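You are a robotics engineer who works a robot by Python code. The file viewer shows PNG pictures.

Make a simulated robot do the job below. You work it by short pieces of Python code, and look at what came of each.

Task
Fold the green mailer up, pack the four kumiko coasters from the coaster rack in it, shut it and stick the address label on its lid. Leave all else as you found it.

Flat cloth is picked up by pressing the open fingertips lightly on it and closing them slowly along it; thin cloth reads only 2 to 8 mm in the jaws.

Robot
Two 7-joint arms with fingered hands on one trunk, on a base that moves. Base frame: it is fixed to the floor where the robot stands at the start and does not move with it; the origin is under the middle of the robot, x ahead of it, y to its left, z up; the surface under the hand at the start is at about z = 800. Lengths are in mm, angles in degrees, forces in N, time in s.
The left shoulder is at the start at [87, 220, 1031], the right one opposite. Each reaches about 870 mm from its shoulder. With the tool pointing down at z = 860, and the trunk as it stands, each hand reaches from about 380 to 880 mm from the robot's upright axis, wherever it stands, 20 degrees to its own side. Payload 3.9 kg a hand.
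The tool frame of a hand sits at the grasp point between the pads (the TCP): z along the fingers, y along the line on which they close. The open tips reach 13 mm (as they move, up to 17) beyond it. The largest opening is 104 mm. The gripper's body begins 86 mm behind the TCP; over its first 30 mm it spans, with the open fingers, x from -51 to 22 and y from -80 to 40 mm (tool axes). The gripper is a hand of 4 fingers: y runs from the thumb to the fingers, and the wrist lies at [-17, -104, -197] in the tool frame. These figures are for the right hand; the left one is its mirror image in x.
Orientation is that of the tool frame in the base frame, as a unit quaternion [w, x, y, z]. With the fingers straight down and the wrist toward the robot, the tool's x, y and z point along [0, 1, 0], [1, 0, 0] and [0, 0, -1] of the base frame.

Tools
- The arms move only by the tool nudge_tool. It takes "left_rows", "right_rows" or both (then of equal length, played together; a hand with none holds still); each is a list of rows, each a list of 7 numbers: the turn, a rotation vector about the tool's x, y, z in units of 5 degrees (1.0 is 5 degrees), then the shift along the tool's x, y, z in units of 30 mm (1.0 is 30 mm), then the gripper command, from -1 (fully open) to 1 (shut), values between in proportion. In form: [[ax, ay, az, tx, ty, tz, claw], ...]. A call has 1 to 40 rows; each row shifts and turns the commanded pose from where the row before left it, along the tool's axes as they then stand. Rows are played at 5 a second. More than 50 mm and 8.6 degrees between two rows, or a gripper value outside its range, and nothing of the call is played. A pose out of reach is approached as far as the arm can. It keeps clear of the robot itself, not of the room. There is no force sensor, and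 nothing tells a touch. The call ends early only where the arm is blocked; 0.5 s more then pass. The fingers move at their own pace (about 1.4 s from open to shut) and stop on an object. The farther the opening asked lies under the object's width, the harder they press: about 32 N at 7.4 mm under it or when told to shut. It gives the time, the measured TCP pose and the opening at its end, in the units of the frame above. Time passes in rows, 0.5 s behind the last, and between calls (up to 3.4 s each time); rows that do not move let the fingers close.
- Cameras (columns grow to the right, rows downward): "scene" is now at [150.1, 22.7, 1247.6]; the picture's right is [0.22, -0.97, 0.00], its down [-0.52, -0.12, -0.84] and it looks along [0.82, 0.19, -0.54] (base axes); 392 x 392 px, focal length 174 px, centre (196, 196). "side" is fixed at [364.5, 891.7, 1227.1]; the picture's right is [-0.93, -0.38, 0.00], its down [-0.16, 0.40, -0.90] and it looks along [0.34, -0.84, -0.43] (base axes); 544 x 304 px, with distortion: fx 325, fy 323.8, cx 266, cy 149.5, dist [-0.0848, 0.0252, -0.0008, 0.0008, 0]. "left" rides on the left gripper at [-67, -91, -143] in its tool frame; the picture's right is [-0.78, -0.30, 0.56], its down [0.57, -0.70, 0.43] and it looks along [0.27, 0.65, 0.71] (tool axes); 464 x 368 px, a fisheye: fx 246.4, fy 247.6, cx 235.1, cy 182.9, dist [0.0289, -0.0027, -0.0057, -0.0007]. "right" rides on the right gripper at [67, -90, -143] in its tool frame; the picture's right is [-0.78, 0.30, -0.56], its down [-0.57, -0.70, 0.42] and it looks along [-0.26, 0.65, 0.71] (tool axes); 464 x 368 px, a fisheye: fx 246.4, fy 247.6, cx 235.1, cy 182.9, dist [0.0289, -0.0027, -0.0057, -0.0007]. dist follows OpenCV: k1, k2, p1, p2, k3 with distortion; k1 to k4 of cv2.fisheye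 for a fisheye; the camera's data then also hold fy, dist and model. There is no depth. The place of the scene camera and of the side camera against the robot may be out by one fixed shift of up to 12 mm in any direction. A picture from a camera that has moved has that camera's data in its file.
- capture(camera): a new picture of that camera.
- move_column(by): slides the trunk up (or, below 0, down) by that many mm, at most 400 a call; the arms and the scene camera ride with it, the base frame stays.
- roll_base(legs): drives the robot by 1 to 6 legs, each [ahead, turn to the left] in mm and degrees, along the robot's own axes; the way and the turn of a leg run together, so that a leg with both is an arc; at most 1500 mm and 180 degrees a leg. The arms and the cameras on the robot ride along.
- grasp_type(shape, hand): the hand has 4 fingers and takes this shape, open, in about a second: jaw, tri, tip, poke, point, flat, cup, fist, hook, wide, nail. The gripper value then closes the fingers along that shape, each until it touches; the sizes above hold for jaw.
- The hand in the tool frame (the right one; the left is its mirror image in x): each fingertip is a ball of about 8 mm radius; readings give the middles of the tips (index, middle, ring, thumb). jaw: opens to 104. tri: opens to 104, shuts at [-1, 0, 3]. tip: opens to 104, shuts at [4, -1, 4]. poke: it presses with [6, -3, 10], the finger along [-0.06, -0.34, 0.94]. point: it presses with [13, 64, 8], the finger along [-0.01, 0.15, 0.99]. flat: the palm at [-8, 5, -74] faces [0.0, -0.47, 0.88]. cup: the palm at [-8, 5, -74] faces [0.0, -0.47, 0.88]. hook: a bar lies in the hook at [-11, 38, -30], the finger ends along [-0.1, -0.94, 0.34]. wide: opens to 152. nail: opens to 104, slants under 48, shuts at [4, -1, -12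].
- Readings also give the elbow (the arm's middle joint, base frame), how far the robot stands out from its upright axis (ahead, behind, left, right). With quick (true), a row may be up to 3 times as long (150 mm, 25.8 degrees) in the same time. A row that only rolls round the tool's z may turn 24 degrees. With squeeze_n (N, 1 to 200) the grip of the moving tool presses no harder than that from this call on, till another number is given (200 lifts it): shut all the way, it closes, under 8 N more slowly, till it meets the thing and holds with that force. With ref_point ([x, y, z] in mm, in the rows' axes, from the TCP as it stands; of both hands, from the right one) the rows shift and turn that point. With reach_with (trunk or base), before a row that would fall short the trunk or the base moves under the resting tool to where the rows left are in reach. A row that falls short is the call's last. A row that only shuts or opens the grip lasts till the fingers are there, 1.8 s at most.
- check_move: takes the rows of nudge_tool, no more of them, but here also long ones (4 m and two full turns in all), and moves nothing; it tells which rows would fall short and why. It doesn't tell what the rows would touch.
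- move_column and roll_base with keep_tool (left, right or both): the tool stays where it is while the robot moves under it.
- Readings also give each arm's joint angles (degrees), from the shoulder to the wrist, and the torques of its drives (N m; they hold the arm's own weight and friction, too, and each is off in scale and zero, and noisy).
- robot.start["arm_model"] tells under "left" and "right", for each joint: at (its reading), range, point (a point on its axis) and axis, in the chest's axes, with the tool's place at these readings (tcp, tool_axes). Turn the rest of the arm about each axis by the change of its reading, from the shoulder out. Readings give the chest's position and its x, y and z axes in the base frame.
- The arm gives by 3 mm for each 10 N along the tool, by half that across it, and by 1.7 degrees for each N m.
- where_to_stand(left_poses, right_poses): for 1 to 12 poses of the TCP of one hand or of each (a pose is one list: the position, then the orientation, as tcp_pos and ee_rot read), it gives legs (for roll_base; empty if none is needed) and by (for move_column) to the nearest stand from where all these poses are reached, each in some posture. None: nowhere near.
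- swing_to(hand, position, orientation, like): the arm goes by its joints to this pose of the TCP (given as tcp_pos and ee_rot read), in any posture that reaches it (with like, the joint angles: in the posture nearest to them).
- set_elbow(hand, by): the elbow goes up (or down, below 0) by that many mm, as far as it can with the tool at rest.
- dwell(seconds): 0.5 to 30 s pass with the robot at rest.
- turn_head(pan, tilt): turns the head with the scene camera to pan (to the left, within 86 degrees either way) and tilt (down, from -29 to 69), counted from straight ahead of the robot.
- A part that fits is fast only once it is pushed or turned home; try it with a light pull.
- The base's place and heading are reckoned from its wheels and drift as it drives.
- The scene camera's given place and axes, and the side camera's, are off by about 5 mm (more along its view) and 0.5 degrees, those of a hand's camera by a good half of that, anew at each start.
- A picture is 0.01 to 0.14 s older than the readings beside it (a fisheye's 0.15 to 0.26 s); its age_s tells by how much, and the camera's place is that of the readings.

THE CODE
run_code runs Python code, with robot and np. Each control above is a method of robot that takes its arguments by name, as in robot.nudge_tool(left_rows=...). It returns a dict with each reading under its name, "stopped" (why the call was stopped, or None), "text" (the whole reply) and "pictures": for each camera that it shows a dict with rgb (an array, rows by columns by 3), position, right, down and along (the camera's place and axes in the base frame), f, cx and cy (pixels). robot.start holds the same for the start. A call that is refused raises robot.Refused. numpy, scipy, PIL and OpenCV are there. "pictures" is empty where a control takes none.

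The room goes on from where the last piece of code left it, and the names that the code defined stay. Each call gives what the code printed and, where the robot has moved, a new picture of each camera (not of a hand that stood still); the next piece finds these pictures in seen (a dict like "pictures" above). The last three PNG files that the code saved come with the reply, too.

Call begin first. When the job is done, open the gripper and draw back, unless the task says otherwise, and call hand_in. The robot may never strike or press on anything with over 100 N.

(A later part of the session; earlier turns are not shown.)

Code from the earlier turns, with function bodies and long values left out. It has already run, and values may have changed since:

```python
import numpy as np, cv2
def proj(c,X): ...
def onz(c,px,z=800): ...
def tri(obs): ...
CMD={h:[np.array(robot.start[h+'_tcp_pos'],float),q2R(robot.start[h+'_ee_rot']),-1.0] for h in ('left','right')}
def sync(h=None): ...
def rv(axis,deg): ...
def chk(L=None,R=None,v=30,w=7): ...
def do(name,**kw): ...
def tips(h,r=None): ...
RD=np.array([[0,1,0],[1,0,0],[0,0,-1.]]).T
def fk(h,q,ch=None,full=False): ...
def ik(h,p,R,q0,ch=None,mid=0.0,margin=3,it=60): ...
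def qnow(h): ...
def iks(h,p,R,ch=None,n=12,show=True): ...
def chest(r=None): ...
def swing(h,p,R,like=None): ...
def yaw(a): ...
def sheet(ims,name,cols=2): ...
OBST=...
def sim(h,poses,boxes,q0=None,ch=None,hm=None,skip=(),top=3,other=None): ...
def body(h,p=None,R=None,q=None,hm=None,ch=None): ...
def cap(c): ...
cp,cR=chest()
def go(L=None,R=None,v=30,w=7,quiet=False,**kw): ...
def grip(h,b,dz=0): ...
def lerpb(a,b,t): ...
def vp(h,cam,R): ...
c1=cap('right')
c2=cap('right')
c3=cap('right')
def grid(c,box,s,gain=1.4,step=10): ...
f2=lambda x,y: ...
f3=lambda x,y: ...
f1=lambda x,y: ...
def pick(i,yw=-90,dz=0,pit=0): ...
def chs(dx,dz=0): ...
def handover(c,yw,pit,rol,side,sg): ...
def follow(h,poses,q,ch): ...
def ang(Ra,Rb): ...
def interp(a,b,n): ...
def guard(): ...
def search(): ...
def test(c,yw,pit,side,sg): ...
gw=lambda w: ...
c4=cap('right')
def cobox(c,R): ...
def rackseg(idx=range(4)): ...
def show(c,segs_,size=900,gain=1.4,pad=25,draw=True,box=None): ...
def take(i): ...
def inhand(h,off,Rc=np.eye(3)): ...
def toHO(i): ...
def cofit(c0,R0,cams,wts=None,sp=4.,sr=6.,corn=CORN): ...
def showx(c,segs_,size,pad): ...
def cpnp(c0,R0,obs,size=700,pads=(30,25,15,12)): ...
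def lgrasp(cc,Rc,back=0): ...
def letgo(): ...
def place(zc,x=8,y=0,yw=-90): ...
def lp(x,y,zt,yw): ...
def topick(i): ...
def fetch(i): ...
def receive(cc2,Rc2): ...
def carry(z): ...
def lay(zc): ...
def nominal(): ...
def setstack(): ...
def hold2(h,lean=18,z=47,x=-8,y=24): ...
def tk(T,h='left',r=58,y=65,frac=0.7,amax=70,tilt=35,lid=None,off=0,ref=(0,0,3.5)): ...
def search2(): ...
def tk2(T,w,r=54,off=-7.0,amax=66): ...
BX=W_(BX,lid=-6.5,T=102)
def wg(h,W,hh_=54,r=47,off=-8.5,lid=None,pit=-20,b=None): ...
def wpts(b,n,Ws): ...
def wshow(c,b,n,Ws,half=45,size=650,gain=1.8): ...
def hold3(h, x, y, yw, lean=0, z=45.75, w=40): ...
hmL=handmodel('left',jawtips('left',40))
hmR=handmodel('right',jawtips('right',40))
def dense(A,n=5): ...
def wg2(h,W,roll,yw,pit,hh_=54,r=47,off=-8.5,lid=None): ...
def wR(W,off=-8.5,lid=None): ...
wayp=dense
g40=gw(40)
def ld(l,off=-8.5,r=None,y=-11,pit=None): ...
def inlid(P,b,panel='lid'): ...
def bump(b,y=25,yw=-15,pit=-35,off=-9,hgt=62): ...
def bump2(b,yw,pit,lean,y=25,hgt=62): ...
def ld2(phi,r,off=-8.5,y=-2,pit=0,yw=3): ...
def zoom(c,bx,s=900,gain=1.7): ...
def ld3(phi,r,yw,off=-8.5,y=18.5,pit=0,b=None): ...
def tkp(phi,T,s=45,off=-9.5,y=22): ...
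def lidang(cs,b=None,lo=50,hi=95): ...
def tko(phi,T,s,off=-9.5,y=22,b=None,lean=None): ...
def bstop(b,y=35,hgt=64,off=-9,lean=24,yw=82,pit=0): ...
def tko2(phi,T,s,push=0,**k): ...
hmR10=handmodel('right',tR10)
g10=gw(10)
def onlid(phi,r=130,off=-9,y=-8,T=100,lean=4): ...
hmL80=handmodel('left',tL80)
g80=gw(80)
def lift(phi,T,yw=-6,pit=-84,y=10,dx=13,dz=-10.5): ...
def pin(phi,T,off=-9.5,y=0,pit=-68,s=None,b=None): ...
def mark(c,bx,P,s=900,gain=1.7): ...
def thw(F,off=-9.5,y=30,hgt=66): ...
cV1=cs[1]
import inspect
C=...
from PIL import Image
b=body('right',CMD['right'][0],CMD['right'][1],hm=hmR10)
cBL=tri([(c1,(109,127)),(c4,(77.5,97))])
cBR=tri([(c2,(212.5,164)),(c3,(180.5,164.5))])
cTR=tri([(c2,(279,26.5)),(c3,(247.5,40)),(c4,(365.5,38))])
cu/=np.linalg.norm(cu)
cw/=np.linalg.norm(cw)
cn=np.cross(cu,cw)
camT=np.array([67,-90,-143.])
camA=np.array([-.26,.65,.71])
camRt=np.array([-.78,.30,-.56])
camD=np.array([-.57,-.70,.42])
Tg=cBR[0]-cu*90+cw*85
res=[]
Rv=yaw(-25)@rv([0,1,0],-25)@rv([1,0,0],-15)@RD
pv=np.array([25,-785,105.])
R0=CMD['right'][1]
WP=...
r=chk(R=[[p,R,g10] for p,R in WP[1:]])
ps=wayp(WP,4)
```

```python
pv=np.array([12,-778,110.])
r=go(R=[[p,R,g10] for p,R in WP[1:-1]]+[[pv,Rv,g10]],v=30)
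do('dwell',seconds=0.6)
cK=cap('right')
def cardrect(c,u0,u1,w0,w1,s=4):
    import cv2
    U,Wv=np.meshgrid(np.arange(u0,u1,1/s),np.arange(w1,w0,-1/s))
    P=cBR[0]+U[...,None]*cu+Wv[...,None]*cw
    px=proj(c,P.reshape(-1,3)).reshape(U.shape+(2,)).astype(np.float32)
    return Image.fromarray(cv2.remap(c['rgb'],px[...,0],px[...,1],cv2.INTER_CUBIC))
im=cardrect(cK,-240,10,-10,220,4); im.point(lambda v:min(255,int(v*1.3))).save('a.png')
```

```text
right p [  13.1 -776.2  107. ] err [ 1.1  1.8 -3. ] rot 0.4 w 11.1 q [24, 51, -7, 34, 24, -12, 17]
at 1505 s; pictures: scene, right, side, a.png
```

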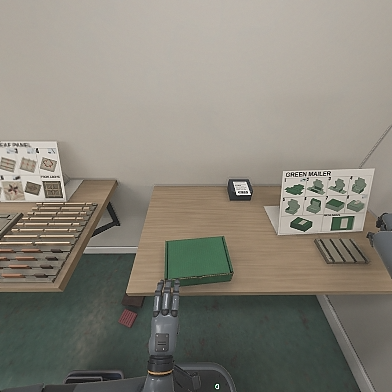

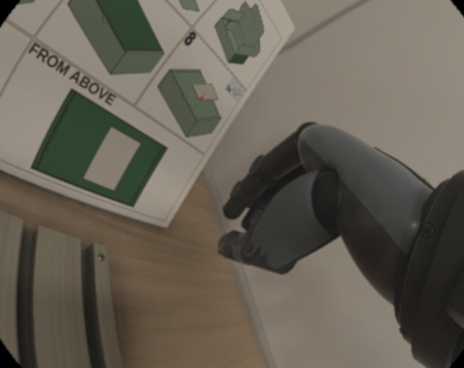

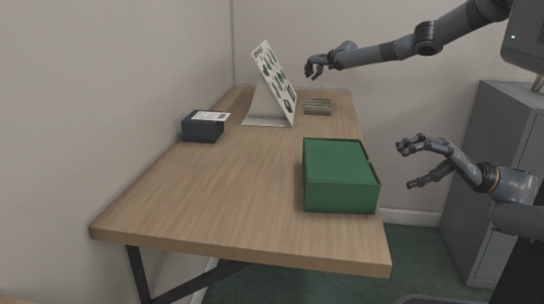

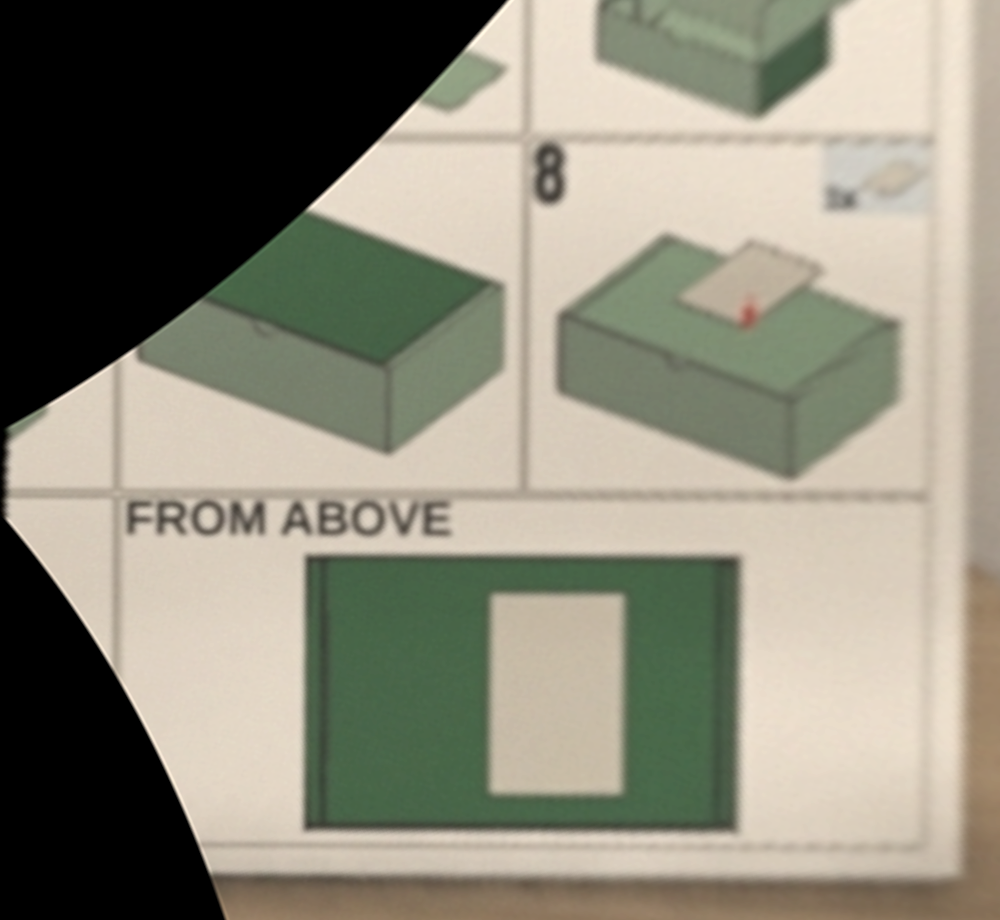

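```python
ch0=chest(); print(ch0)
def pit(a,y=0): return yaw(y)@rv([0,1,0],-a)@RD
Ppick=np.array([265,-252,79.])
for dx in (60,100,130):
    for dz in (0,-80):
        ch=(np.array(ch0[0])+[dx,0,dz],ch0[1]) if isinstance(ch0,tuple) else ch0+np.array([dx,0,dz])
        print('dx',dx,'dz',dz)
        _=iks('right',Ppick,pit(65),ch=ch)
for dx in (-100,-50,0,60):
    ch=(np.array(ch0[0])+[dx,0,0],ch0[1]) if isinstance(ch0,tuple) else ch0+np.array([dx,0,0])
    print('place dx',dx)
    _=iks('right',np.array([-135,-30,115.]),pit(62,6),ch=ch)
print([ (j['range']) for j in robot.start['arm_model']['right']['joints']] if 'joints' in robot.start['arm_model']['right'] else robot.start['arm_model']['right'])
```

```text
(array([-577.49819211,    3.39356398,  476.6       ]), array([[ 0.99999503, -0.00204855,  0.00007793],
       [ 0.00204855,  0.99999503, -0.00011801],
       [ 0.        ,  0.0001    ,  1.        ]]))
dx 60 dz 0
   right [34, 14, -27, 36, 51, 40, -18] margin 34 elbow [-253. -258.  258.] wrist [  43. -269.   67.]
   right [46, 18, -39, 5, -134, -52, -169] margin 3 elbow [-207. -256.  303.] wrist [  43. -269.   67.]
dx 60 dz -80
   right [25, 26, -24, 70, 80, 26, -48] margin 49 elbow [-291. -321.  170.] wrist [  43. -269.   67.]
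   right [23, 10, -7, 65, 41, 18, -29] margin 33 elbow [-299. -257.  146.] wrist [  43. -269.   67.]
dx 100 dz 0
   right [24, 26, -37, 60, 73, 39, -34] margin 49 elbow [-259. -318.  244.] wrist [  43. -269.   67.]
   right [20, 13, -17, 56, 43, 32, -22] margin 36 elbow [-273. -269.  221.] wrist [  43. -269.   67.]
dx 100 dz -80
   right [16, 26, -21, 82, 85, 23, -56] margin 49 elbow [-294. -332.  152.] wrist [  43. -269.   67.]
   right [14, 9, -5, 78, 43, 14, -33] margin 32 elbow [-303. -256.  126.] wrist [  43. -269.   67.]
dx 130 dz 0
   right [17, 28, -34, 70, 75, 38, -39] margin 51 elbow [-261. -333.  234.] wrist [  43. -269.   67.]
   right [13, 14, -16, 66, 44, 30, -26] margin 37 elbow [-279. -276.  208.] wrist [  43. -269.   67.]
dx 130 dz -80
   right [10, 27, -19, 89, 88, 23, -60] margin 50 elbow [-294. -341.  145.] wrist [  43. -269.   67.]
   right [8, 8, -5, 85, 43, 12, -35] margin 31 elbow [-305. -253.  117.] wrist [  43. -269.   67.]
place dx -100
   right [13, 32, -63, 87, -89, -59, 125] margin 47 elbow [-522. -346.  228.] wrist [-355.  -70.  115.]
   right [-7, 17, -42, 108, 86, 37, -81] margin 36 elbow [-621. -287.  194.] wrist [-355.  -70.  115.]
place dx -50
   right [9, 34, -65, 93, -91, -63, 123] margin 49 elbow [-499. -359.  228.] wrist [-355.  -70.  115.]
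   right [-13, 20, -45, 114, 81, 40, -80] margin 30 elbow [-609. -299.  201.] wrist [-355.  -70.  115.]
place dx 0
   right [4, 37, -68, 98, -94, -67, 121] margin 46 elbow [-475. -369.  229.] wrist [-355.  -70.  115.]
   right [-18, 25, -51, 119, 78, 45, -79] margin 25 elbow [-584. -319.  214.] wrist [-355.  -70.  115.]
place dx 60
   right [-1, 39, -72, 102, -99, -72, 120] margin 42 elbow [-445. -378.  233.] wrist [-355.  -70.  115.]
   right [-20, 32, -60, 123, 75, 55, -78] margin 21 elbow [-537. -349.  231.] wrist [-355.  -70.  115.]
{'at': [91.78, 57.55, -45.33, 85.76, -107.47, 97.67, -136.5], 'range': [[-66.0, 170.0], [-23.0, 147.0], [-147.0, 147.0], [2.0, 144.0], [-164.0, 164.0], [-115.0, 115.0], [-172.0, 172.0]], 'point': [[69.8, -153.6, 0.1], [90.3, -216.8, 20.3], [156.4, -269.9, 38.9], [323.6, -372.0, 97.9], [399.1, -317.4, 161.9], [479.6, -114.6, 261.4], [512.7, -114.6, 217.5]], 'axis': [[-0.0001, -0.9554, 0.2955], [0.0313, -0.2953, -0.9549], [0.7615, -0.6117, 0.2141], [-0.4774, -0.3059, 0.8237], [0.4935, 0.6823, 0.5394], [-0.5502, 0.7252, -0.4139], [0.6017, 0.0006, -0.7987]], 'slides': [False, False, False, False, False, False, False], 'tcp': [584.0, -97.7, 64.9], 'tool_axes': [[-0.0006, 1.0, 0.0004], [1.0, 0.0006, -0.0001], [-0.0001, 0.0004, -1.0]]}
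at 1505 s; pictures: none, as the robot has not moved
```

```python
for dz in (-80,-110,-140):
    ch=(np.array(ch0[0])+[0,0,dz],ch0[1]); print('dz',dz)
    _=iks('right',Ppick,pit(65),ch=ch)
    _=iks('right',Ppick+[0,0,80],pit(55),ch=ch)
    _=iks('right',np.array([-135,-30,115.]),pit(62,6),ch=ch)
    print(' left view')
    _=iks('left',np.array([120,-20,170.]),pit(30,-55),ch=ch)
    _=iks('left',np.array([-55,-20,90.]),pit(10,-60),ch=ch)
```

```text
dz -80
   right [44, 22, -38, 40, 74, 34, -28] margin 38 elbow [-275. -279.  220.] wrist [  43. -269.   67.]
   right [42, 15, -20, 36, 49, 30, -20] margin 34 elbow [-279. -252.  209.] wrist [  43. -269.   67.]
   right [54, 20, -34, 7, -139, -42, -168] margin 4 elbow [-241. -260.  261.] wrist [  43. -269.   67.]
   right [38, 2, 12, 56, -13, -1, 11] margin 25 elbow [-297. -210.  187.] wrist [  44. -269.  186.]
   right [49, 44, -46, 67, 141, 26, -76] margin 23 elbow [-277. -372.  283.] wrist [  44. -269.  186.]
   right [-1, 38, -62, 113, -91, -61, 109] margin 31 elbow [-497. -379.  154.] wrist [-355.  -70.  115.]
   right [-35, 10, -41, 133, 77, 21, -93] margin 11 elbow [-664. -236.  149.] wrist [-355.  -70.  115.]
 left view
   left [75, 48, -92, 81, 17, 7, 71] margin 55 elbow [-234.  359.  379.] wrist [ 26. 144. 288.]
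   left [46, 30, -38, 87, 67, -38, -16] margin 53 elbow [-273.  325.  241.] wrist [ 26. 144. 288.]
   left [79, 49, -94, 88, 62, 2, 29] margin 53 elbow [-231.  357.  400.] wrist [ 26. 144. 288.]
   left [86, 48, -99, 89, 101, 2, -4] margin 48 elbow [-226.  346.  432.] wrist [ 26. 144. 288.]
   left [103, 39, -121, 68, -131, -21, -111] margin 26 elbow [-214.  286.  490.] wrist [ 26. 144. 288.]
   left [29, 34, -44, 115, 46, -59, 1] margin 29 elbow [-344.  358.  191.] wrist [-109.  107.  265.]
   left [54, 54, -74, 117, 49, -35, 24] margin 27 elbow [-284.  408.  317.] wrist [-109.  107.  265.]
   left [112, 41, -127, 99, -129, -2, -115] margin 20 elbow [-228.  287.  533.] wrist [-109.  107.  265.]
dz -110
   right [39, 24, -28, 52, 77, 26, -39] margin 47 elbow [-291. -296.  179.] wrist [  43. -269.   67.]
   right [38, 11, -7, 46, 37, 21, -21] margin 34 elbow [-294. -246.  162.] wrist [  43. -269.   67.]
   right [38, 5, 8, 58, -24, -4, 27] margin 28 elbow [-297. -222.  158.] wrist [  44. -269.  186.]
   right [56, 50, -56, 71, 149, 29, -74] margin 15 elbow [-269. -386.  290.] wrist [  44. -269.  186.]
   right [-3, 38, -59, 118, -89, -58, 103] margin 26 elbow [-506. -377.  122.] wrist [-355.  -70.  115.]
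   right [-49, -9, -45, 133, 32, 6, -65] margin 11 elbow [-697. -130.  158.] wrist [-355.  -70.  115.]
   right [-38, 6, -39, 138, 88, 15, -106] margin 6 elbow [-676. -215.  125.] wrist [-355.  -70.  115.]
 left view
   left [48, 32, -38, 89, 67, -40, -13] margin 55 elbow [-267.  330.  224.] wrist [ 26. 144. 288.]
   left [80, 50, -95, 83, 19, 7, 73] margin 52 elbow [-233.  362.  375.] wrist [ 26. 144. 288.]
   left [85, 51, -97, 90, 68, 1, 28] margin 50 elbow [-232.  358.  399.] wrist [ 26. 144. 288.]
   left [90, 50, -100, 91, 98, 1, 2] margin 47 elbow [-229.  349.  421.] wrist [ 26. 144. 288.]
   left [107, 40, -122, 70, -133, -20, -107] margin 25 elbow [-220.  285.  482.] wrist [ 26. 144. 288.]
   left [33, 37, -44, 118, 48, -60, 5] margin 26 elbow [-329.  367.  179.] wrist [-109.  107.  265.]
   left [58, 56, -73, 119, 52, -37, 25] margin 25 elbow [-280.  412.  306.] wrist [-109.  107.  265.]
   left [118, 41, -130, 101, -132, -4, -107] margin 17 elbow [-241.  277.  533.] wrist [-109.  107.  265.]
dz -140
   right [36, 23, -19, 61, 82, 19, -51] margin 46 elbow [-301. -299.  140.] wrist [  43. -269.   67.]
   right [36, 9, 0, 54, 33, 14, -24] margin 32 elbow [-302. -239.  124.] wrist [  43. -269.   67.]
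   right [37, 13, -1, 58, -48, -5, 63] margin 36 elbow [-295. -262.  134.] wrist [  44. -269.  186.]
   right [38, 9, 2, 61, -27, -8, 36] margin 32 elbow [-295. -242.  130.] wrist [  44. -269.  186.]
   right [64, 55, -67, 73, 155, 32, -70] margin 9 elbow [-263. -392.  300.] wrist [  44. -269.  186.]
   right [-6, 35, -55, 123, -87, -54, 97] margin 21 elbow [-523. -367.   86.] wrist [-355.  -70.  115.]
   right [-53, -14, -50, 134, 10, 4, -49] margin 9 elbow [-700. -101.  145.] wrist [-355.  -70.  115.]
   right [-44, -1, -32, 141, 125, 4, -143] margin 3 elbow [-689. -178.  108.] wrist [-355.  -70.  115.]
 left view
   left [50, 34, -38, 90, 68, -41, -10] margin 54 elbow [-260.  335.  208.] wrist [ 26. 144. 288.]
   left [69, 49, -68, 92, 82, -20, 1] margin 52 elbow [-243.  372.  310.] wrist [ 26. 144. 288.]
   left [85, 52, -98, 85, 18, 8, 77] margin 49 elbow [-234.  363.  370.] wrist [ 26. 144. 288.]
   left [90, 52, -102, 91, 59, 4, 40] margin 45 elbow [-234.  357.  394.] wrist [ 26. 144. 288.]
   left [112, 41, -124, 72, -134, -21, -102] margin 23 elbow [-228.  284.  474.] wrist [ 26. 144. 288.]
   left [37, 40, -44, 120, 52, -61, 8] margin 24 elbow [-315.  375.  169.] wrist [-109.  107.  265.]
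   left [61, 58, -72, 121, 57, -39, 25] margin 23 elbow [-277.  415.  295.] wrist [-109.  107.  265.]
   left [125, 41, -132, 103, -135, -6, -99] margin 15 elbow [-256.  268.  531.] wrist [-109.  107.  265.]
at 1505 s; pictures: none, as the robot has not moved
```

```python
WL=[[CMD['left'][0],CMD['left'][1]],[np.array([-235,50,190.]),pit(60,-5)],[np.array([-120,30,240.]),pit(40,-25)],[np.array([60,0,200.]),pit(30,-55)]]
ps=wayp(WL,3); _=sim('left',ps,[BX]*len(ps),hm=hmL80,top=2)
WR=[[CMD['right'][0],CMD['right'][1]],[np.array([-50,-720,160.]),Rv],[np.array([-70,-540,200.]),pit(25,-15)],[np.array([-20,-290,210.]),pit(30,0)],[np.array([110,-255,170.]),pit(55,0)]]
ps=wayp(WR,3); _=sim('right',ps,[BX]*len(ps),hm=hmR,top=2)
```

```text
[-7, 41, -73, 106, -105, -79, 119] m36  [('fore-table', 209), ('fore-F', 213)] [('t3-F', 62), ('t3-FL', 69)] 
  [-8, 43, -72, 114, -102, -74, 114] m30  [('fore-F', 212), ('fore-FL', 212)] [('t3-F', 72), ('t3-FL', 80)] 
  [-9, 45, -71, 121, -98, -70, 108] m22  [('fore-F', 215), ('fore-FL', 216)] [('t3-F', 90), ('t3-FL', 98)] 
  [-9, 47, -63, 128, -85, -56, 100] m16  [('fore-F', 190), ('fore-FL', 191)] [('t3-F', 87), ('t3-lid', 93)] 
  [-15, 38, -50, 132, -66, -38, 78] m12  [('fore-F', 178), ('fore-FL', 180)] [('t3-F', 100), ('t3-lid', 101)] 
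  [1, 45, -51, 135, -36, -43, 66] m9  [('fore-F', 182), ('fore-OL', 182)] [('t3-lid', 121), ('t3-T', 123)] 
  [17, 52, -53, 125, -17, -33, 64] m18  [('fore-OL', 146), ('fore-SL', 147)] [('t3-lid', 108), ('th-lid', 115)] 
  [35, 54, -61, 113, 2, -19, 58] m31  [('fore-OL', 140), ('fore-SL', 140)] [('t3-lid', 95), ('t3-B', 95)] 
  [59, 53, -81, 95, 23, -2, 51] m48  [('fore-OL', 145), ('fore-SL', 145)] [('t3-B', 101), ('t3-lid', 101)] 
  [11, 51, 2, 54, 14, -20, 25] m52  [('fore-rack', 156), ('fore-table', 171)] [('t0-cardA', 46), ('f0-cardA', 51)] 
  [2, 51, 7, 68, 12, -25, 29] m65  [('fore-rack', 175), ('fore-table', 185)] [('t0-cardA', 72), ('f0-cardA', 76)] 
  [-5, 50, 11, 78, 11, -30, 30] m60  [('fore-rack', 197), ('fore-table', 200)] [('t0-cardA', 98), ('f0-cardA', 102)] 
  [-13, 50, 13, 93, 17, -33, 29] m51  [('fore-table', 222), ('fore-rack', 229)] [('t0-cardA', 112), ('f0-cardA', 117)] 
  [-18, 47, 16, 104, 23, -36, 26] m39  [('fore-table', 246), ('fore-rack', 264)] [('t0-cardA', 127), ('f0-cardB', 130)] 
  [-21, 44, 18, 114, 28, -39, 22] m29  [('fore-table', 269), ('wr-table', 284)] [('f0-cardB', 141), ('t0-cardB', 141)] 
  [-19, 38, 11, 121, 20, -42, 23] m22  [('fore-table', 264), ('wr-table', 281)] [('t0-cardB', 126), ('f0-cardB', 127)] 
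  [-16, 35, 1, 125, 10, -43, 28] m18  [('fore-OR', 237), ('fore-SR', 239)] [('t0-cardB', 113), ('t1-cardB', 114)] 
  [-11, 34, -10, 126, 0, -44, 34] m18  [('fore-OR', 197), ('fore-SR', 198)] [('t2-cardB', 118), ('f2-cardB', 120)] 
  [-7, 27, -12, 115, -12, -31, 38] m29  [('fore-OR', 144), ('fore-SR', 145)] [('t2-cardB', 93), ('f2-cardB', 96)] 
  [-2, 16, -9, 101, -26, -16, 42] m38  [('fore-OR', 96), ('fore-SR', 96)] [('t2-cardB', 83), ('f2-cardB', 86)] 
  [5, -1, 3, 85, -34, 2, 33] m21  [('fore-OR', 60), ('fore-SR', 60)] [('cam-OR', 88), ('cam-SR', 88)]
at 1505 s; pictures: none, as the robot has not moved
```

```python
r=go(R=[[p,R,g10] for p,R in WR[1:-1]]+[[WR[-1][0],WR[-1][1],gw(36)]],v=30)
WL[2][0]=np.array([-105,30,230.])
r=chk(L=[[p,R,g80] for p,R in WL[1:]]); print(r['text'][:200])
if 'every row is in reach' in r['text']:
    r=go(L=[[WL[1][0],WL[1][1],g80],[WL[2][0],WL[2][1],g40],[WL[3][0],WL[3][1],g10]],v=30)
print(chest()[0])
```

```text
right p [ 109.  -252.8  169.6] err [-1.   2.2 -0.4] rot 0.4 w 35.5 q [5, -1, 2, 85, -32, 2, 32]
every row is in reach
left fingertips at the last pose, as now bent (base frame): [[646.0, 177.0, 1020.0], [662.0, 192.0, 1021.0], [676.0, 210.0, 1024.0], [593.0, 242.0, 973.0]]
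every row is in reach
left fingertips at the last pose, as now bent (base frame): [[646.0, 177.0, 1020.0], [662.0, 192.0, 1021.0], [676.0, 210.0, 1024.0], [593.0, 242.0, 973.0]]
left p [ 57.7   0.3 200.1] err [-2.3  0.3  0.1] rot 0.4 w 8.2 q [58, 53, -80, 88, -15, 5, 88]
[-578.16395348    3.63181132  476.        ]
at 1514 s; pictures: scene, right, left, side
```

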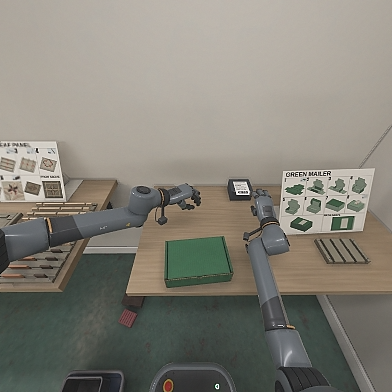

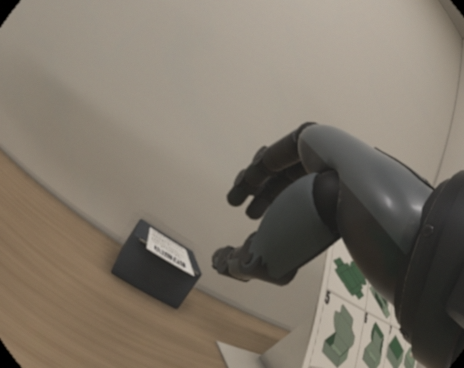

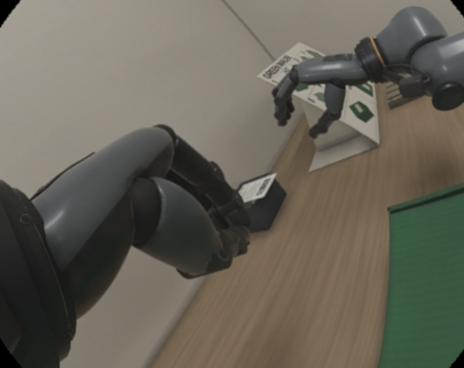

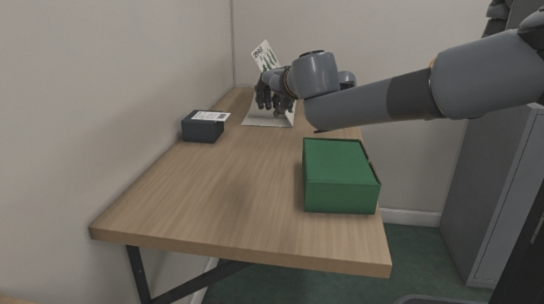

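```python
r=do('move_column',by=-100,keep_tool='both'); print(r['stopped']); sync(); print(chest()[0], qnow('left').round(0), qnow('right').round(0))
camTL=np.array([-67,-91,-143.]); camAL=np.array([.27,.65,.71]); camRL=np.array([-.78,-.30,.56]); camDL=np.array([.57,-.70,.43])
def viewL(p,R,P):
    d=R.T@(np.array(P)-(p+R@camTL)); n=np.linalg.norm(d); d/=n
    th=np.arccos(d@camAL); u=np.array([d@camRL,d@camDL]); u/=np.linalg.norm(u)
    return (np.array([235,183])+247*th*u).round(0), round(n), (p+R@camTL).round(0)
for p,a,y in [((230,-80,130),30,-45),((250,-90,110),35,-45),((260,-100,100),40,-45),((250,-90,130),40,-40),((220,-90,130),35,-50)]:
    p=np.array(p,float); R=pit(a,y); print(p,a,y,viewL(p,R,(260,-258,79))); _=iks('left',p,R)
```

```text
None
[-578.32204322    3.3579361   376.6       ] [ 76.  62. -90.  96. -15.   6. 103.] [  7.  13.  -6. 100. -26. -16.  39.]
[230. -80. 130.] 30 -45 (array([328., 148.]), 326, array([ 76., -21., 208.]))
   left [70, 12, -52, 40, 83, -22, -24] margin 35 elbow [-214.  198.  300.] wrist [108.  65. 248.]
   left [78, 12, -101, 25, 15, 18, 86] margin 23 elbow [-210.  191.  315.] wrist [108.  65. 248.]
   left [84, -14, 125, 28, 157, 41, 82] margin 7 elbow [-232.  110.  316.] wrist [108.  65. 248.]
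   left [89, 0, -135, 5, -148, -28, -68] margin 3 elbow [-219.  128.  338.] wrist [108.  65. 247.]
[250. -90. 110.] 35 -45 (array([335., 144.]), 302, array([ 92., -27., 175.]))
[ 260. -100.  100.] 40 -45 (array([340., 146.]), 286, array([ 98., -33., 151.]))
[250. -90. 130.] 40 -40 (array([359., 162.]), 301, array([ 83., -37., 181.]))
   left [69, 6, -42, 33, 89, -13, -40] margin 29 elbow [-221.  173.  291.] wrist [103.  55. 213.]
   left [76, 9, -90, 30, 64, 10, 30] margin 28 elbow [-215.  176.  305.] wrist [103.  55. 213.]
[220. -90. 130.] 35 -50 (array([316., 167.]), 332, array([ 68., -13., 195.]))
   left [66, 9, -38, 41, 87, -27, -44] margin 32 elbow [-221.  196.  281.] wrist [105.  73. 231.]
   left [75, 13, -94, 28, 21, 21, 72] margin 26 elbow [-213.  197.  304.] wrist [105.  73. 231.]
   left [87, 3, -121, 7, -148, -32, -84] margin 5 elbow [-216.  137.  339.] wrist [105.  73. 231.]
at 1516 s; pictures: scene, side
```

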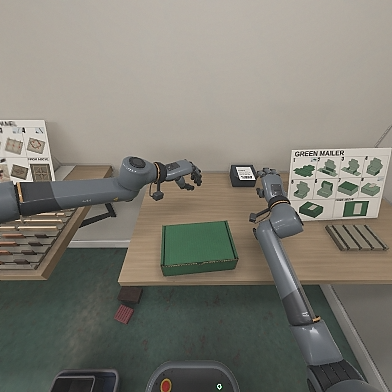

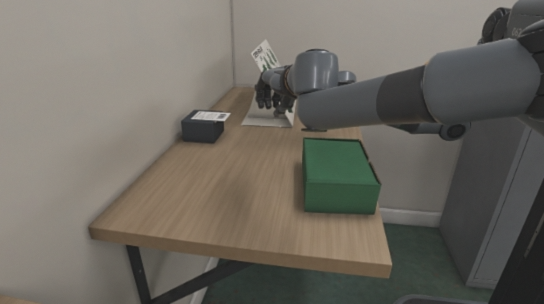

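```python
pL=np.array([205,-65,140.]); RL=pit(35,-48)
WR=[[CMD['right'][0],CMD['right'][1]],[np.array([180,-254,130.]),pit(60)],[np.array([215,-254,88.]),pit(64)]]
ps=wayp(WR,3); _=sim('right',ps,[BX]*len(ps),hm=hmR,top=3,other=body('left',pL,RL,hm=hmL))
r=chk(L=[[pL,RL,g10]]); print(r['text'][:100])
r=chk(R=[[p,R,gw(36)] for p,R in WR[1:]]); print(r['text'][:100])
```

```text
[10, 9, -3, 92, -33, -10, 43] m32  [('fore-OR', 48), ('fore-SR', 48)] [('cam-OR', 73), ('cam-SR', 73), ('cam-IR', 77)] ('t0', 'f0', 149)
  [15, 3, 2, 83, -39, -2, 42] m26  [('fore-OR', 41), ('fore-SR', 41)] [('cam-OR', 60), ('cam-SR', 60), ('cam-B', 64)] ('t0', 'f0', 142)
  [20, -1, 8, 75, -32, 3, 30] m21  [('fore-OR', 29), ('fore-SR', 29)] [('cam-OR', 50), ('cam-SR', 50), ('cam-B', 52)] ('f0', 'f0', 138)
  [22, -2, 9, 72, -18, 6, 14] m21  [('fore-OR', 23), ('fore-SR', 23)] [('cam-OR', 44), ('cam-SR', 44), ('cam-B', 46)] ('f0', 'f0', 138)
  [24, -1, 8, 68, -3, 9, 1] m22  [('fore-OR', 25), ('fore-SR', 25)] [('cam-OR', 44), ('cam-SR', 46), ('cam-B', 46)] ('f0', 'f0', 136)
  [26, 2, 5, 63, 9, 13, -8] m25  [('fore-OR', 25), ('fore-SR', 25)] [('wrist-table', 31), ('cam-table', 46), ('cam-OR', 50)] ('f0', 'f0', 137)
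every row is in reach
left fingertips at the last pose, as now bent (base frame): [[783.0, 165.0, 942.0], [795.0, 180.0, 943.0], [805.0, 197.0, 946.0], [771.0, 184.0, 929.0]]
every row is in reach
left fingertips at the last pose, as now bent (base frame): [[783.0, 165.0, 94
every row is in reach
right fingertips at the last pose, as now bent (base frame): [[839.0, 7.0, 908.0], [844.0, -12.0, 909.0], [845.0, -34.0, 910.0], [818.0, -6.0, 863.0]]
every row is in reach
right fingertips at the last pose, as now bent (base frame): [[839.0, 7.0, 908
at 1516 s; pictures: scene, side
```

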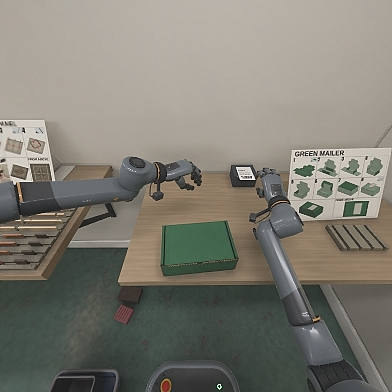

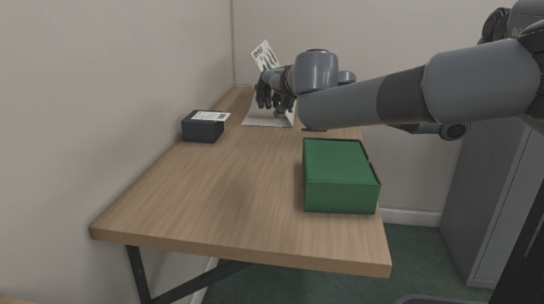

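```python
r=do('set_elbow',hand='right',by=55); print(r['stopped'],qnow('right').round(0))
ps=wayp(WR,3); _=sim('right',ps,[BX]*len(ps),hm=hmR,top=3,other=body('left',pL,RL,hm=hmL))
```

```text
None [ 10.  38. -20.  96. -54. -22.  92.]
  [11, 25, -11, 87, -66, -12, 93] m48  [('fore-table', 57), ('fore-OR', 99)] [('cam-OR', 73), ('cam-SR', 73), ('cam-IR', 77)] ('t0', 'f0', 149)
  [15, 2, 7, 79, -68, 3, 69] m25  [('fore-table', 43), ('fore-OR', 59)] [('cam-OR', 60), ('cam-SR', 60), ('cam-B', 64)] ('t0', 'f0', 142)
  [20, -2, 10, 74, -40, 5, 36] m20  [('fore-OR', 29), ('fore-SR', 29)] [('cam-OR', 50), ('cam-SR', 50), ('cam-B', 52)] ('f0', 'f0', 138)
  [22, -2, 10, 71, -21, 7, 16] m20  [('fore-OR', 23), ('fore-SR', 23)] [('cam-OR', 44), ('cam-SR', 44), ('cam-B', 46)] ('f0', 'f0', 138)
  [24, -1, 8, 68, -5, 9, 2] m22  [('fore-OR', 24), ('fore-SR', 24)] [('cam-OR', 44), ('cam-SR', 46), ('cam-B', 46)] ('f0', 'f0', 136)
  [26, 2, 6, 62, 8, 13, -7] m24  [('fore-OR', 25), ('fore-SR', 25)] [('wrist-table', 31), ('cam-table', 46), ('cam-OR', 50)] ('f0', 'f0', 137)
at 1517 s; pictures: scene, side
```

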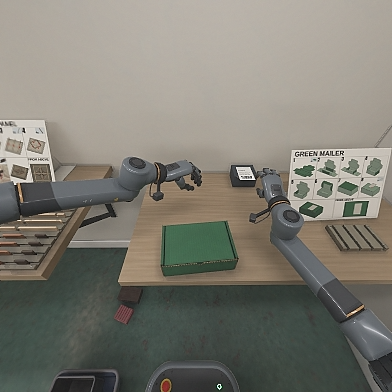

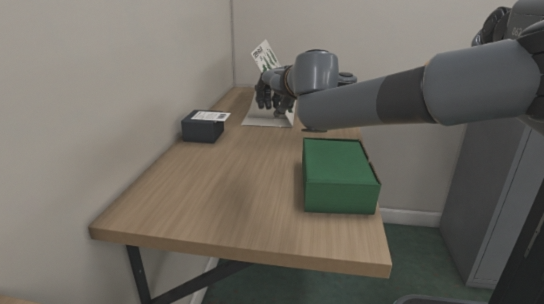

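```python
pS=np.array([150,-262,175.]); RS=pit(66)
_=iks('right',pS,RS,n=30)
q0=np.array([20,30,-20,85,110,15,-80.])
WR=[[pS,RS],[np.array([190,-256,125.]),pit(65)],[np.array([215,-254,86.]),pit(64)],[np.array([265,-254,79.]),pit(64)]]
ps=[WR[0]]+list(wayp(WR,3)); _=sim('right',ps,[BX]*len(ps),q0=q0,hm=hmR,top=3,other=body('left',pL,RL,hm=hmL))
```

```text
right [21, 51, -27, 101, 127, 33, -78] margin 37 elbow [-388. -426.  209.] wrist [ -72. -279.  160.]
   right [20, 46, -30, 81, -89, -29, 139] margin 33 elbow [-386. -410.  192.] wrist [ -72. -279.  160.]
   right [14, 0, 4, 90, -8, 0, 8] margin 23 elbow [-409. -218.  103.] wrist [ -72. -279.  160.]
  [20, 49, -25, 101, 127, 31, -80] m36  [('wr-table', 97), ('wr-OR', 114)] [('cam-OR', 71), ('cam-SR', 71), ('cam-BR', 76)] ('t0', 'f0', 155)
  [21, 45, -25, 96, 123, 29, -78] m41  [('wr-table', 82), ('wr-cardA', 108)] [('cam-OR', 60), ('cam-SR', 60), ('cam-B', 63)] ('t0', 'f0', 148)
  [21, 40, -23, 91, 118, 25, -77] m46  [('wr-table', 66), ('wr-cardA', 97)] [('cam-OR', 50), ('cam-SR', 50), ('cam-B', 52)] ('f0', 'f0', 143)
  [22, 34, -20, 86, 110, 22, -75] m53  [('wr-table', 51), ('wr-cardA', 88)] [('cam-OR', 44), ('cam-SR', 45), ('cam-B', 46)] ('f0', 'f0', 139)
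  [22, 28, -17, 82, 103, 18, -72] m51  [('wr-table', 40), ('wr-cardA', 83)] [('cam-OR', 44), ('cam-SR', 45), ('cam-B', 46)] ('f0', 'f0', 138)
  [23, 24, -14, 78, 93, 16, -66] m46  [('wr-table', 28), ('wr-cardA', 78)] [('wrist-table', 41), ('cam-OR', 46), ('cam-SR', 48)] ('f0', 'f0', 137)
  [25, 22, -15, 73, 83, 17, -58] m44  [('wr-table', 18), ('wr-cardA', 73)] [('wrist-table', 29), ('cam-table', 44), ('cam-OR', 50)] ('f0', 'f0', 137)
  [29, 22, -17, 66, 78, 19, -51] m44  [('wr-table', 17), ('wr-cardA', 64)] [('wrist-table', 27), ('t0-disp', 40), ('t1-disp', 40)] ('f0', 'f0', 137)
  [34, 22, -21, 59, 74, 22, -43] m44  [('wr-table', 16), ('wr-cardA', 58)] [('wrist-table', 24), ('t0-disp', 24), ('t1-disp', 24)] ('palm', 'f0', 136)
  [40, 21, -26, 49, 71, 25, -35] m44  [('wr-table', 15), ('wr-cardA', 54)] [('t0-disp', 12), ('t1-disp', 12), ('t2-disp', 15)] ('palm', 't0', 134)
at 1517 s; pictures: none, as the robot has not moved
```

```python
def obst_clear(Bd,names=('table','cardA','cardB','cardC','disp','box')):
    A,lab=Bd; out=[]
    OB=dict(OBST); OB['box']=((-190,-142,0),(-5,120,82))
    for n in names:
        lo,hi=map(np.array,OB[n]); d=np.linalg.norm(np.maximum(np.maximum(lo-A[:,:3],A[:,:3]-hi),0),axis=1)-A[:,3]; i=d.argmin(); out.append((lab[i]+'-'+n,round(d[i])))
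    return sorted(out,key=lambda t:t[1])[:3]
qa=qnow('right'); qb=np.array([21,51,-27,101,127,33,-78.])
pS=np.array([130,-262,215.])
_=iks('right',pS,pit(66),n=20)
for t in np.linspace(0,1,9):
    q=qa+(qb-qa)*t
    try:
        Bd=body('right',q=q,hm=hmR); print(q.round(0),obst_clear(Bd), Bd[0][Bd[1].index('t0')].round(0))
    except Exception as e: print('ERR',e); break
```

```text
right [11, 5, 4, 92, -54, 0, 59] margin 28 elbow [-419. -244.  101.] wrist [ -92. -279.  200.]
   right [11, 4, 2, 95, -29, -4, 33] margin 27 elbow [-420. -238.  100.] wrist [ -92. -279.  200.]
   right [26, 64, -34, 109, 137, 41, -76] margin 27 elbow [-385. -461.  266.] wrist [ -92. -279.  200.]
[ 10.  38. -20.  96. -54. -22.  92.] [('fore-table', 77), ('cam-box', 81), ('t2-cardB', 93)] [ 130. -244.  189.    8.]
[ 11.  39. -21.  97. -31. -15.  71.] [('fore-table', 77), ('cam-box', 81), ('t2-cardB', 93)] [ 130. -244.  189.    8.]
[ 13.  41. -22.  97.  -8.  -8.  49.] [('fore-table', 77), ('cam-box', 81), ('t2-cardB', 93)] [ 130. -244.  189.    8.]
[ 14.  43. -23.  98.  14.  -2.  28.] [('fore-table', 77), ('cam-box', 81), ('t2-cardB', 93)] [ 130. -244.  189.    8.]
[ 15.  44. -24.  98.  37.   5.   7.] [('fore-table', 77), ('cam-box', 81), ('t2-cardB', 93)] [ 130. -244.  189.    8.]
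[ 17.  46. -24.  99.  59.  12. -14.] [('fore-table', 77), ('cam-box', 81), ('t2-cardB', 93)] [ 130. -244.  189.    8.]
[ 18.  48. -25. 100.  82.  19. -36.] [('fore-table', 77), ('cam-box', 81), ('t2-cardB', 93)] [ 130. -244.  189.    8.]
[ 20.  49. -26. 100. 104.  26. -57.] [('fore-table', 77), ('cam-box', 81), ('t2-cardB', 93)] [ 130. -244.  189.    8.]
[ 21.  51. -27. 101. 127.  33. -78.] [('fore-table', 77), ('cam-box', 81), ('t2-cardB', 93)] [ 130. -244.  189.    8.]
at 1517 s; pictures: none, as the robot has not moved
```

```python
import types
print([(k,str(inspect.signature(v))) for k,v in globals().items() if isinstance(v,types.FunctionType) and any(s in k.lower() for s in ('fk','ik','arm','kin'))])
o=fk('right',qa) if 'fk' in globals() else None
print(o)
```

```text
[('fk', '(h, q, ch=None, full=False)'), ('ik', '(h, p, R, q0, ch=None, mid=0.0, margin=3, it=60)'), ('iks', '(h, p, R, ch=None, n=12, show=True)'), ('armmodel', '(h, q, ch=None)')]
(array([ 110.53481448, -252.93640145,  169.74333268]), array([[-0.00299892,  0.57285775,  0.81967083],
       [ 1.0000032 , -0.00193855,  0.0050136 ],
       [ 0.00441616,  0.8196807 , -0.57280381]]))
at 1517 s; pictures: none, as the robot has not moved
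```

```python
pA=np.array([110,-262,220.]); 
qa2=ik('right',pA,pit(55),qa); print(qa2)
qa2=np.array(qa2[0] if isinstance(qa2,tuple) else qa2)
qb=np.array([26,64,-34,109,137,41,-76.])
for t in np.linspace(0,1,9):
    q=qa2+(qb-qa2)*t; p,R=fk('right',q)
    Bd=body('right',p,R,q=q,hm=hmR); print(q.round(0),p.round(0),obst_clear(Bd))
```

```text
(array([ 12.77837278,  46.42243455, -22.4669774 , 102.56025338, -38.93865324, -28.49685618,  85.26642064]), np.float64(1.398259737607852e-07), np.float64(1.0078006435448934e-07), array([[-508.34712642, -149.85851331,  377.11676   ],
       [-503.68055966, -219.14541426,  377.61613488],
       [-486.78405631, -281.45020544,  319.58896451],
       [-419.34756986, -417.00278503,  181.97527691],
       [-311.96476117, -383.92051821,  169.63488208],
       [-110.86425616, -278.80238205,  247.21908145],
       [ -55.91518813, -278.79711592,  249.09856991]]))
[ 13.  46. -22. 103. -39. -28.  85.] [ 110. -262.  220.] [('t2-cardC', 84), ('t2-cardB', 103), ('fore-box', 115)]
[ 14.  49. -24. 103. -17. -20.  65.] [ 111. -234.  203.] [('f2-cardC', 113), ('fore-box', 117), ('t2-cardB', 124)]
[ 16.  51. -25. 104.   5. -11.  45.] [ 107. -206.  202.] [('fore-box', 121), ('palm-cardC', 136), ('palm-cardB', 141)]
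[ 18.  53. -27. 105.  27.  -2.  25.] [ 103. -185.  214.] [('fore-box', 128), ('wrist-cardB', 138), ('palm-cardC', 150)]
[ 19.  55. -28. 106.  49.   6.   5.] [ 104. -177.  234.] [('cam-box', 133), ('wr-cardB', 135), ('wr-cardA', 145)]
[ 21.  57. -30. 107.  71.  15. -16.] [ 110. -183.  254.] [('cam-box', 127), ('wr-cardB', 129), ('wr-cardA', 131)]
[ 23.  60. -31. 107.  93.  24. -36.] [ 122. -204.  262.] [('cam-box', 119), ('wr-cardA', 126), ('wrist-cardB', 129)]
[ 24.  62. -33. 108. 115.  32. -56.] [ 132. -235.  252.] [('f2-cardC', 108), ('cam-box', 111), ('wrist-cardB', 127)]
[ 26.  64. -34. 109. 137.  41. -76.] [ 133. -267.  220.] [('t2-cardC', 75), ('t2-cardB', 100), ('cam-box', 100)]
at 1517 s; pictures: none, as the robot has not moved
```

```python
g36=gw(36)
r=go(R=[[pA,pit(55),g36]])
r=swing('right',np.array([130,-262,215.]),pit(64),like=[26,62,-33,109,135,39,-76]); print(qnow('right').round(0))
r=go(L=[[pL,RL,g10]])
WR=[[CMD['right'][0],CMD['right'][1]],[np.array([185,-256,135.]),pit(63)],[np.array([215,-254,90.]),pit(62)]]
ps=wayp(WR,2); _=sim('right',ps,[BX]*len(ps),hm=hmR,top=3,other=body('left',pL,RL,hm=hmL))
```

```text
right p [ 110.2 -263.   217.2] err [ 0.2 -1.  -2.8] rot 0.4 w 35.5 q [13, 47, -23, 103, -40, -29, 86]
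right p [ 131.3 -261.6  214.5] err [ 1.3  0.4 -0.5] rot 0.3 w 35.8 q [26, 65, -34, 110, 142, 41, -78]
[ 26.  65. -34. 110. 142.  41. -78.]
left p [203.4 -65.2 138.4] err [-1.6 -0.2 -1.6] rot 0.5 w 8.3 q [68, 24, -77, 44, -8, 14, 86]
  [27, 56, -34, 100, 134, 36, -77] m29  [('wr-table', 107), ('wr-OR', 116)] [('cam-OR', 75), ('cam-SR', 75), ('cam-B', 79)] ('t0', 'f0', 149)
  [26, 44, -29, 90, 124, 29, -76] m40  [('wr-table', 69), ('wr-cardA', 94)] [('cam-OR', 50), ('cam-SR', 50), ('cam-B', 52)] ('f0', 'f0', 140)
  [25, 36, -25, 83, 115, 24, -75] m48  [('wr-table', 48), ('wr-cardA', 83)] [('cam-OR', 45), ('cam-SR', 47), ('cam-B', 47)] ('f0', 'f0', 137)
  [26, 29, -20, 75, 103, 19, -69] m51  [('wr-table', 28), ('wr-cardA', 75)] [('wrist-table', 41), ('cam-OR', 50), ('cam-B', 52)] ('f0', 'f0', 137)
at 1524 s; pictures: scene, right, left, side
```

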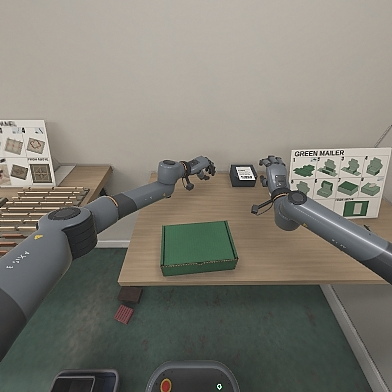

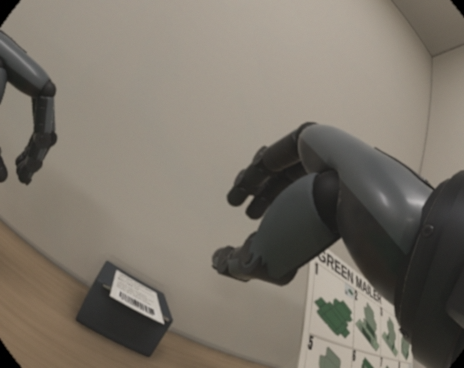

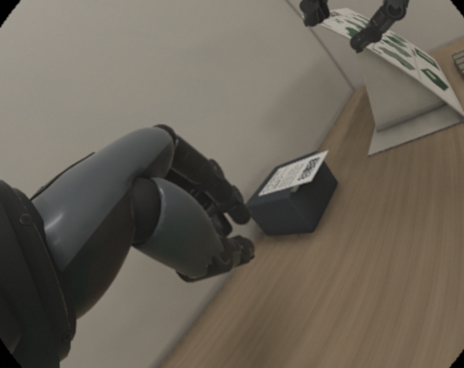

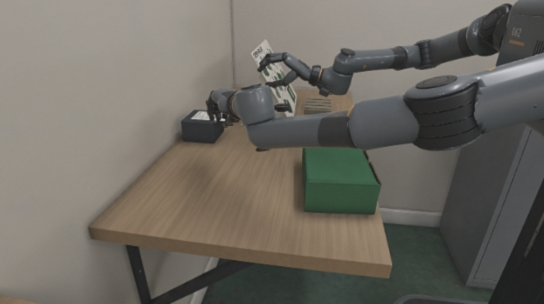

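```python
r=go(R=[[p,R,g36] for p,R in WR[1:]],v=20)
do('dwell',seconds=0.6)
cL1=cap('left'); cR1=cap('right')
LB={'FL':(369.5,-218.7,79.5),'FR':(369.8,-297.4,79.5),'NL':(253.4,-219.5,78.5),'NR':(253.2,-297.6,79.5)}
tp=tips('right'); print(np.round(tp,1))
MK=[(k,np.array(v)) for k,v in LB.items()]+[(n,t) for n,t in zip('imrt',tp)]
sheet([mark(cL1,(245,110,385,250),MK,800,1.3),mark(cR1,(150,160,290,300),MK,800,1.3)],'a.png',2)
```

```text
right p [ 214.4 -253.8   90.1] err [-0.6  0.2  0.1] rot 0.3 w 35.8 q [34, 41, -40, 76, 112, 32, -60]
[[ 229.6 -244.3  109.8]
 [ 230.2 -265.4  111.5]
 [ 227.5 -285.6  112.7]
 [ 205.3 -253.8   65.1]]
at 1527 s; pictures: scene, right, side, a.png
```

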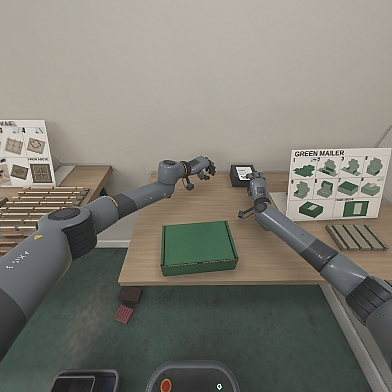

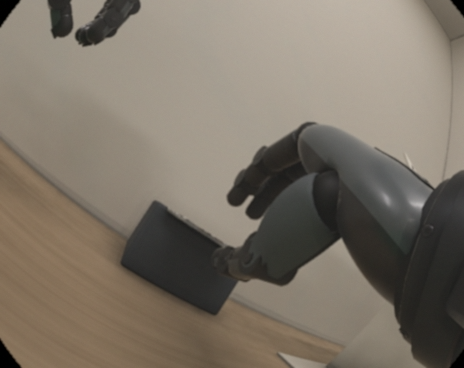

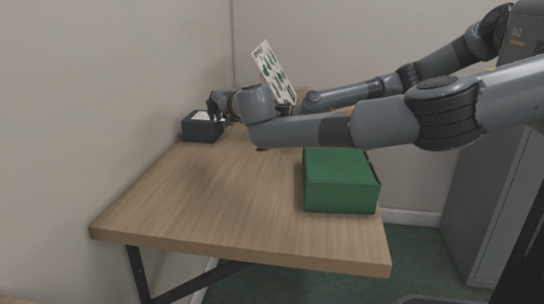

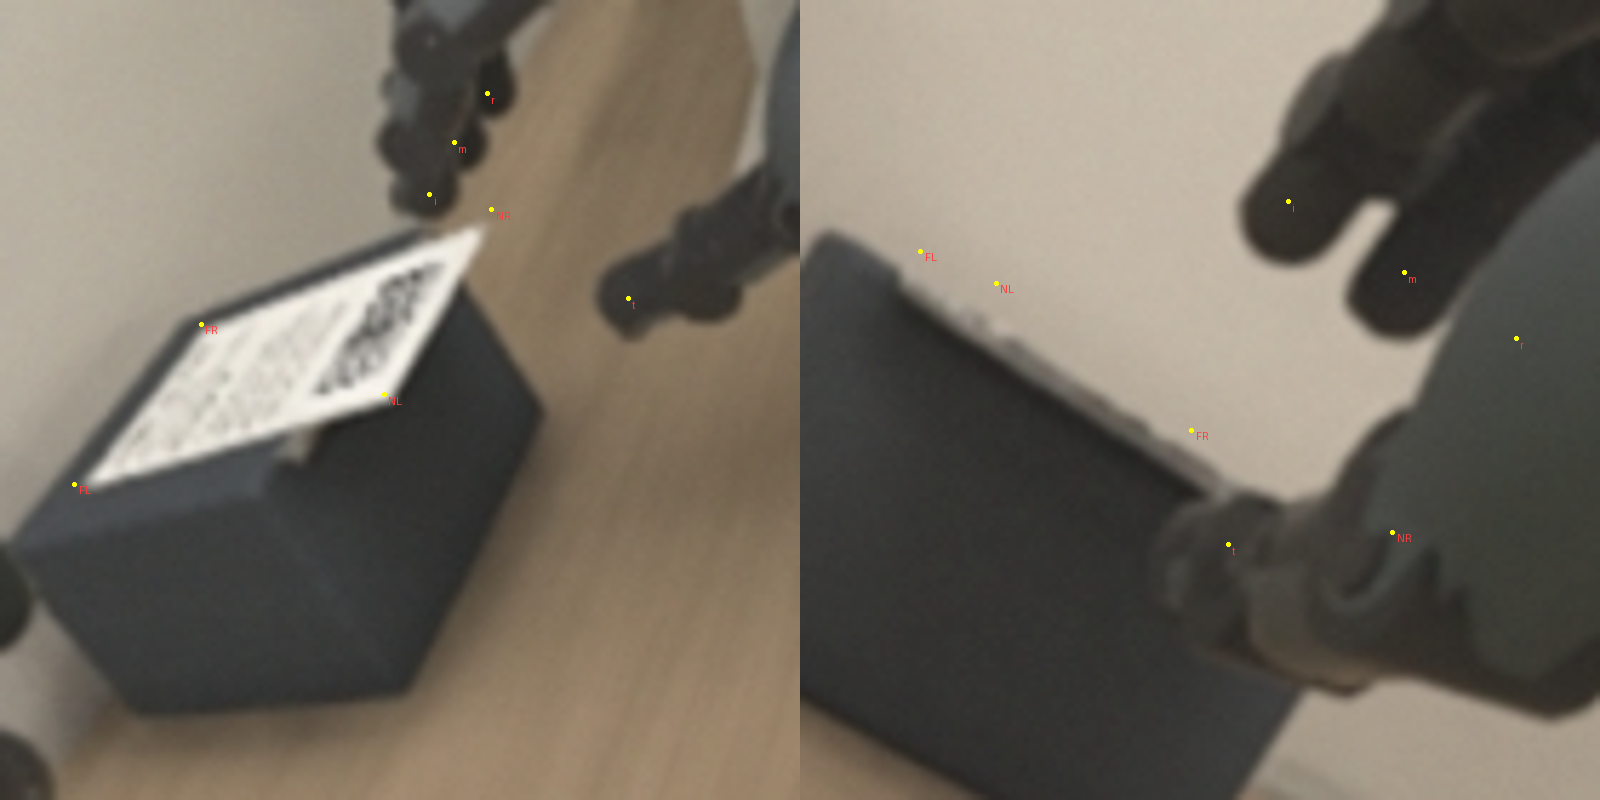

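```python
PL={'NL':(312.9,180.2),'NR':(330.2,149.7),'FL':(259.9,195.2),'FR':(280,168.1)}
for k in C:
    a=np.array(C[k][0])-.5; l=np.array(PL[k])-.5
    t=tri([(cV1,a),(cL1,l)]); print(k,np.round(t[0],1),np.round(t[1],1),' L on z75',onz(cL1,l,75).round(1),' V1 on z75',onz(cV1,a,75).round(1))
# right cam: height of the near edge
for px in [(900,287),(1000,345),(1100,405),(1200,470)]:
    q=np.array([150+(px[0]-800)/5.714-.5,160+px[1]/5.714-.5])
    o=np.array(cR1['position']); P=onz(cR1,q,0); d=P-o
    print([ (x,(o+d*(x-o[0])/d[0]).round(1)) for x in (253,287)])
print(cR1['position'])
```

```text
FL [ 366.9 -219.    77.6] [0.1 0.1]  L on z75 [ 373.  -223.5   75. ]  V1 on z75 [ 371.2 -218.6   75. ]
FR [ 370.8 -296.4   76.9] [0.5 0.5]  L on z75 [ 378.  -302.6   75. ]  V1 on z75 [ 372.2 -296.9   75. ]
NL [ 254.1 -220.7   75.6] [0.5 0.5]  L on z75 [ 256.3 -222.5   75. ]  V1 on z75 [ 253.7 -220.8   75. ]
NR [ 257.1 -298.7   74. ] [1. 1.]  L on z75 [ 258.2 -298.6   75. ]  V1 on z75 [ 253.9 -298.5   75. ]
[(253, array([ 253. , -207.7,   69.9])), (287, array([ 287. , -211.1,   69.9]))]
[(253, array([ 253. , -225.1,   71. ])), (287, array([ 287. , -231.3,   71.2]))]
[(253, array([ 253. , -243.2,   71.7])), (287, array([ 287. , -252.3,   72. ]))]
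[(253, array([ 253. , -262.6,   71.5])), (287, array([ 287. , -274.9,   71.8]))]
[  42.15991482 -186.66728406   69.9365732 ]
at 1527 s; pictures: none, as the robot has not moved
```

```python
Rp=pit(62)
r=go(R=[[np.array([232,-257.5,77.]),Rp,g36],[np.array([267,-257.5,76.5]),Rp,g36]],v=10)
do('dwell',seconds=0.6)
def both(name='a.png',bl=(245,110,385,250),br=(150,150,290,290),extra=[]):
    global cL,cR
    cL=cap('left'); cR=cap('right'); tp=tips('right'); print(np.round(tp,1))
    MK=[(n,t) for n,t in zip('imrt',tp)]+extra
    sheet([mark(cL,bl,MK,800,1.3),mark(cR,br,MK,800,1.3)],name,2)
both()
```

```text
right p [ 267.9 -258.3   76.2] err [ 0.9 -0.8 -0.3] rot 0.2 w 35.8 q [45, 31, -45, 51, 96, 31, -40]
[[ 282.7 -248.4   95.6]
 [ 283.4 -269.5   97.3]
 [ 280.6 -289.7   98.5]
 [ 258.5 -257.9   50.9]]
at 1529 s; pictures: scene, right, side, a.png
```

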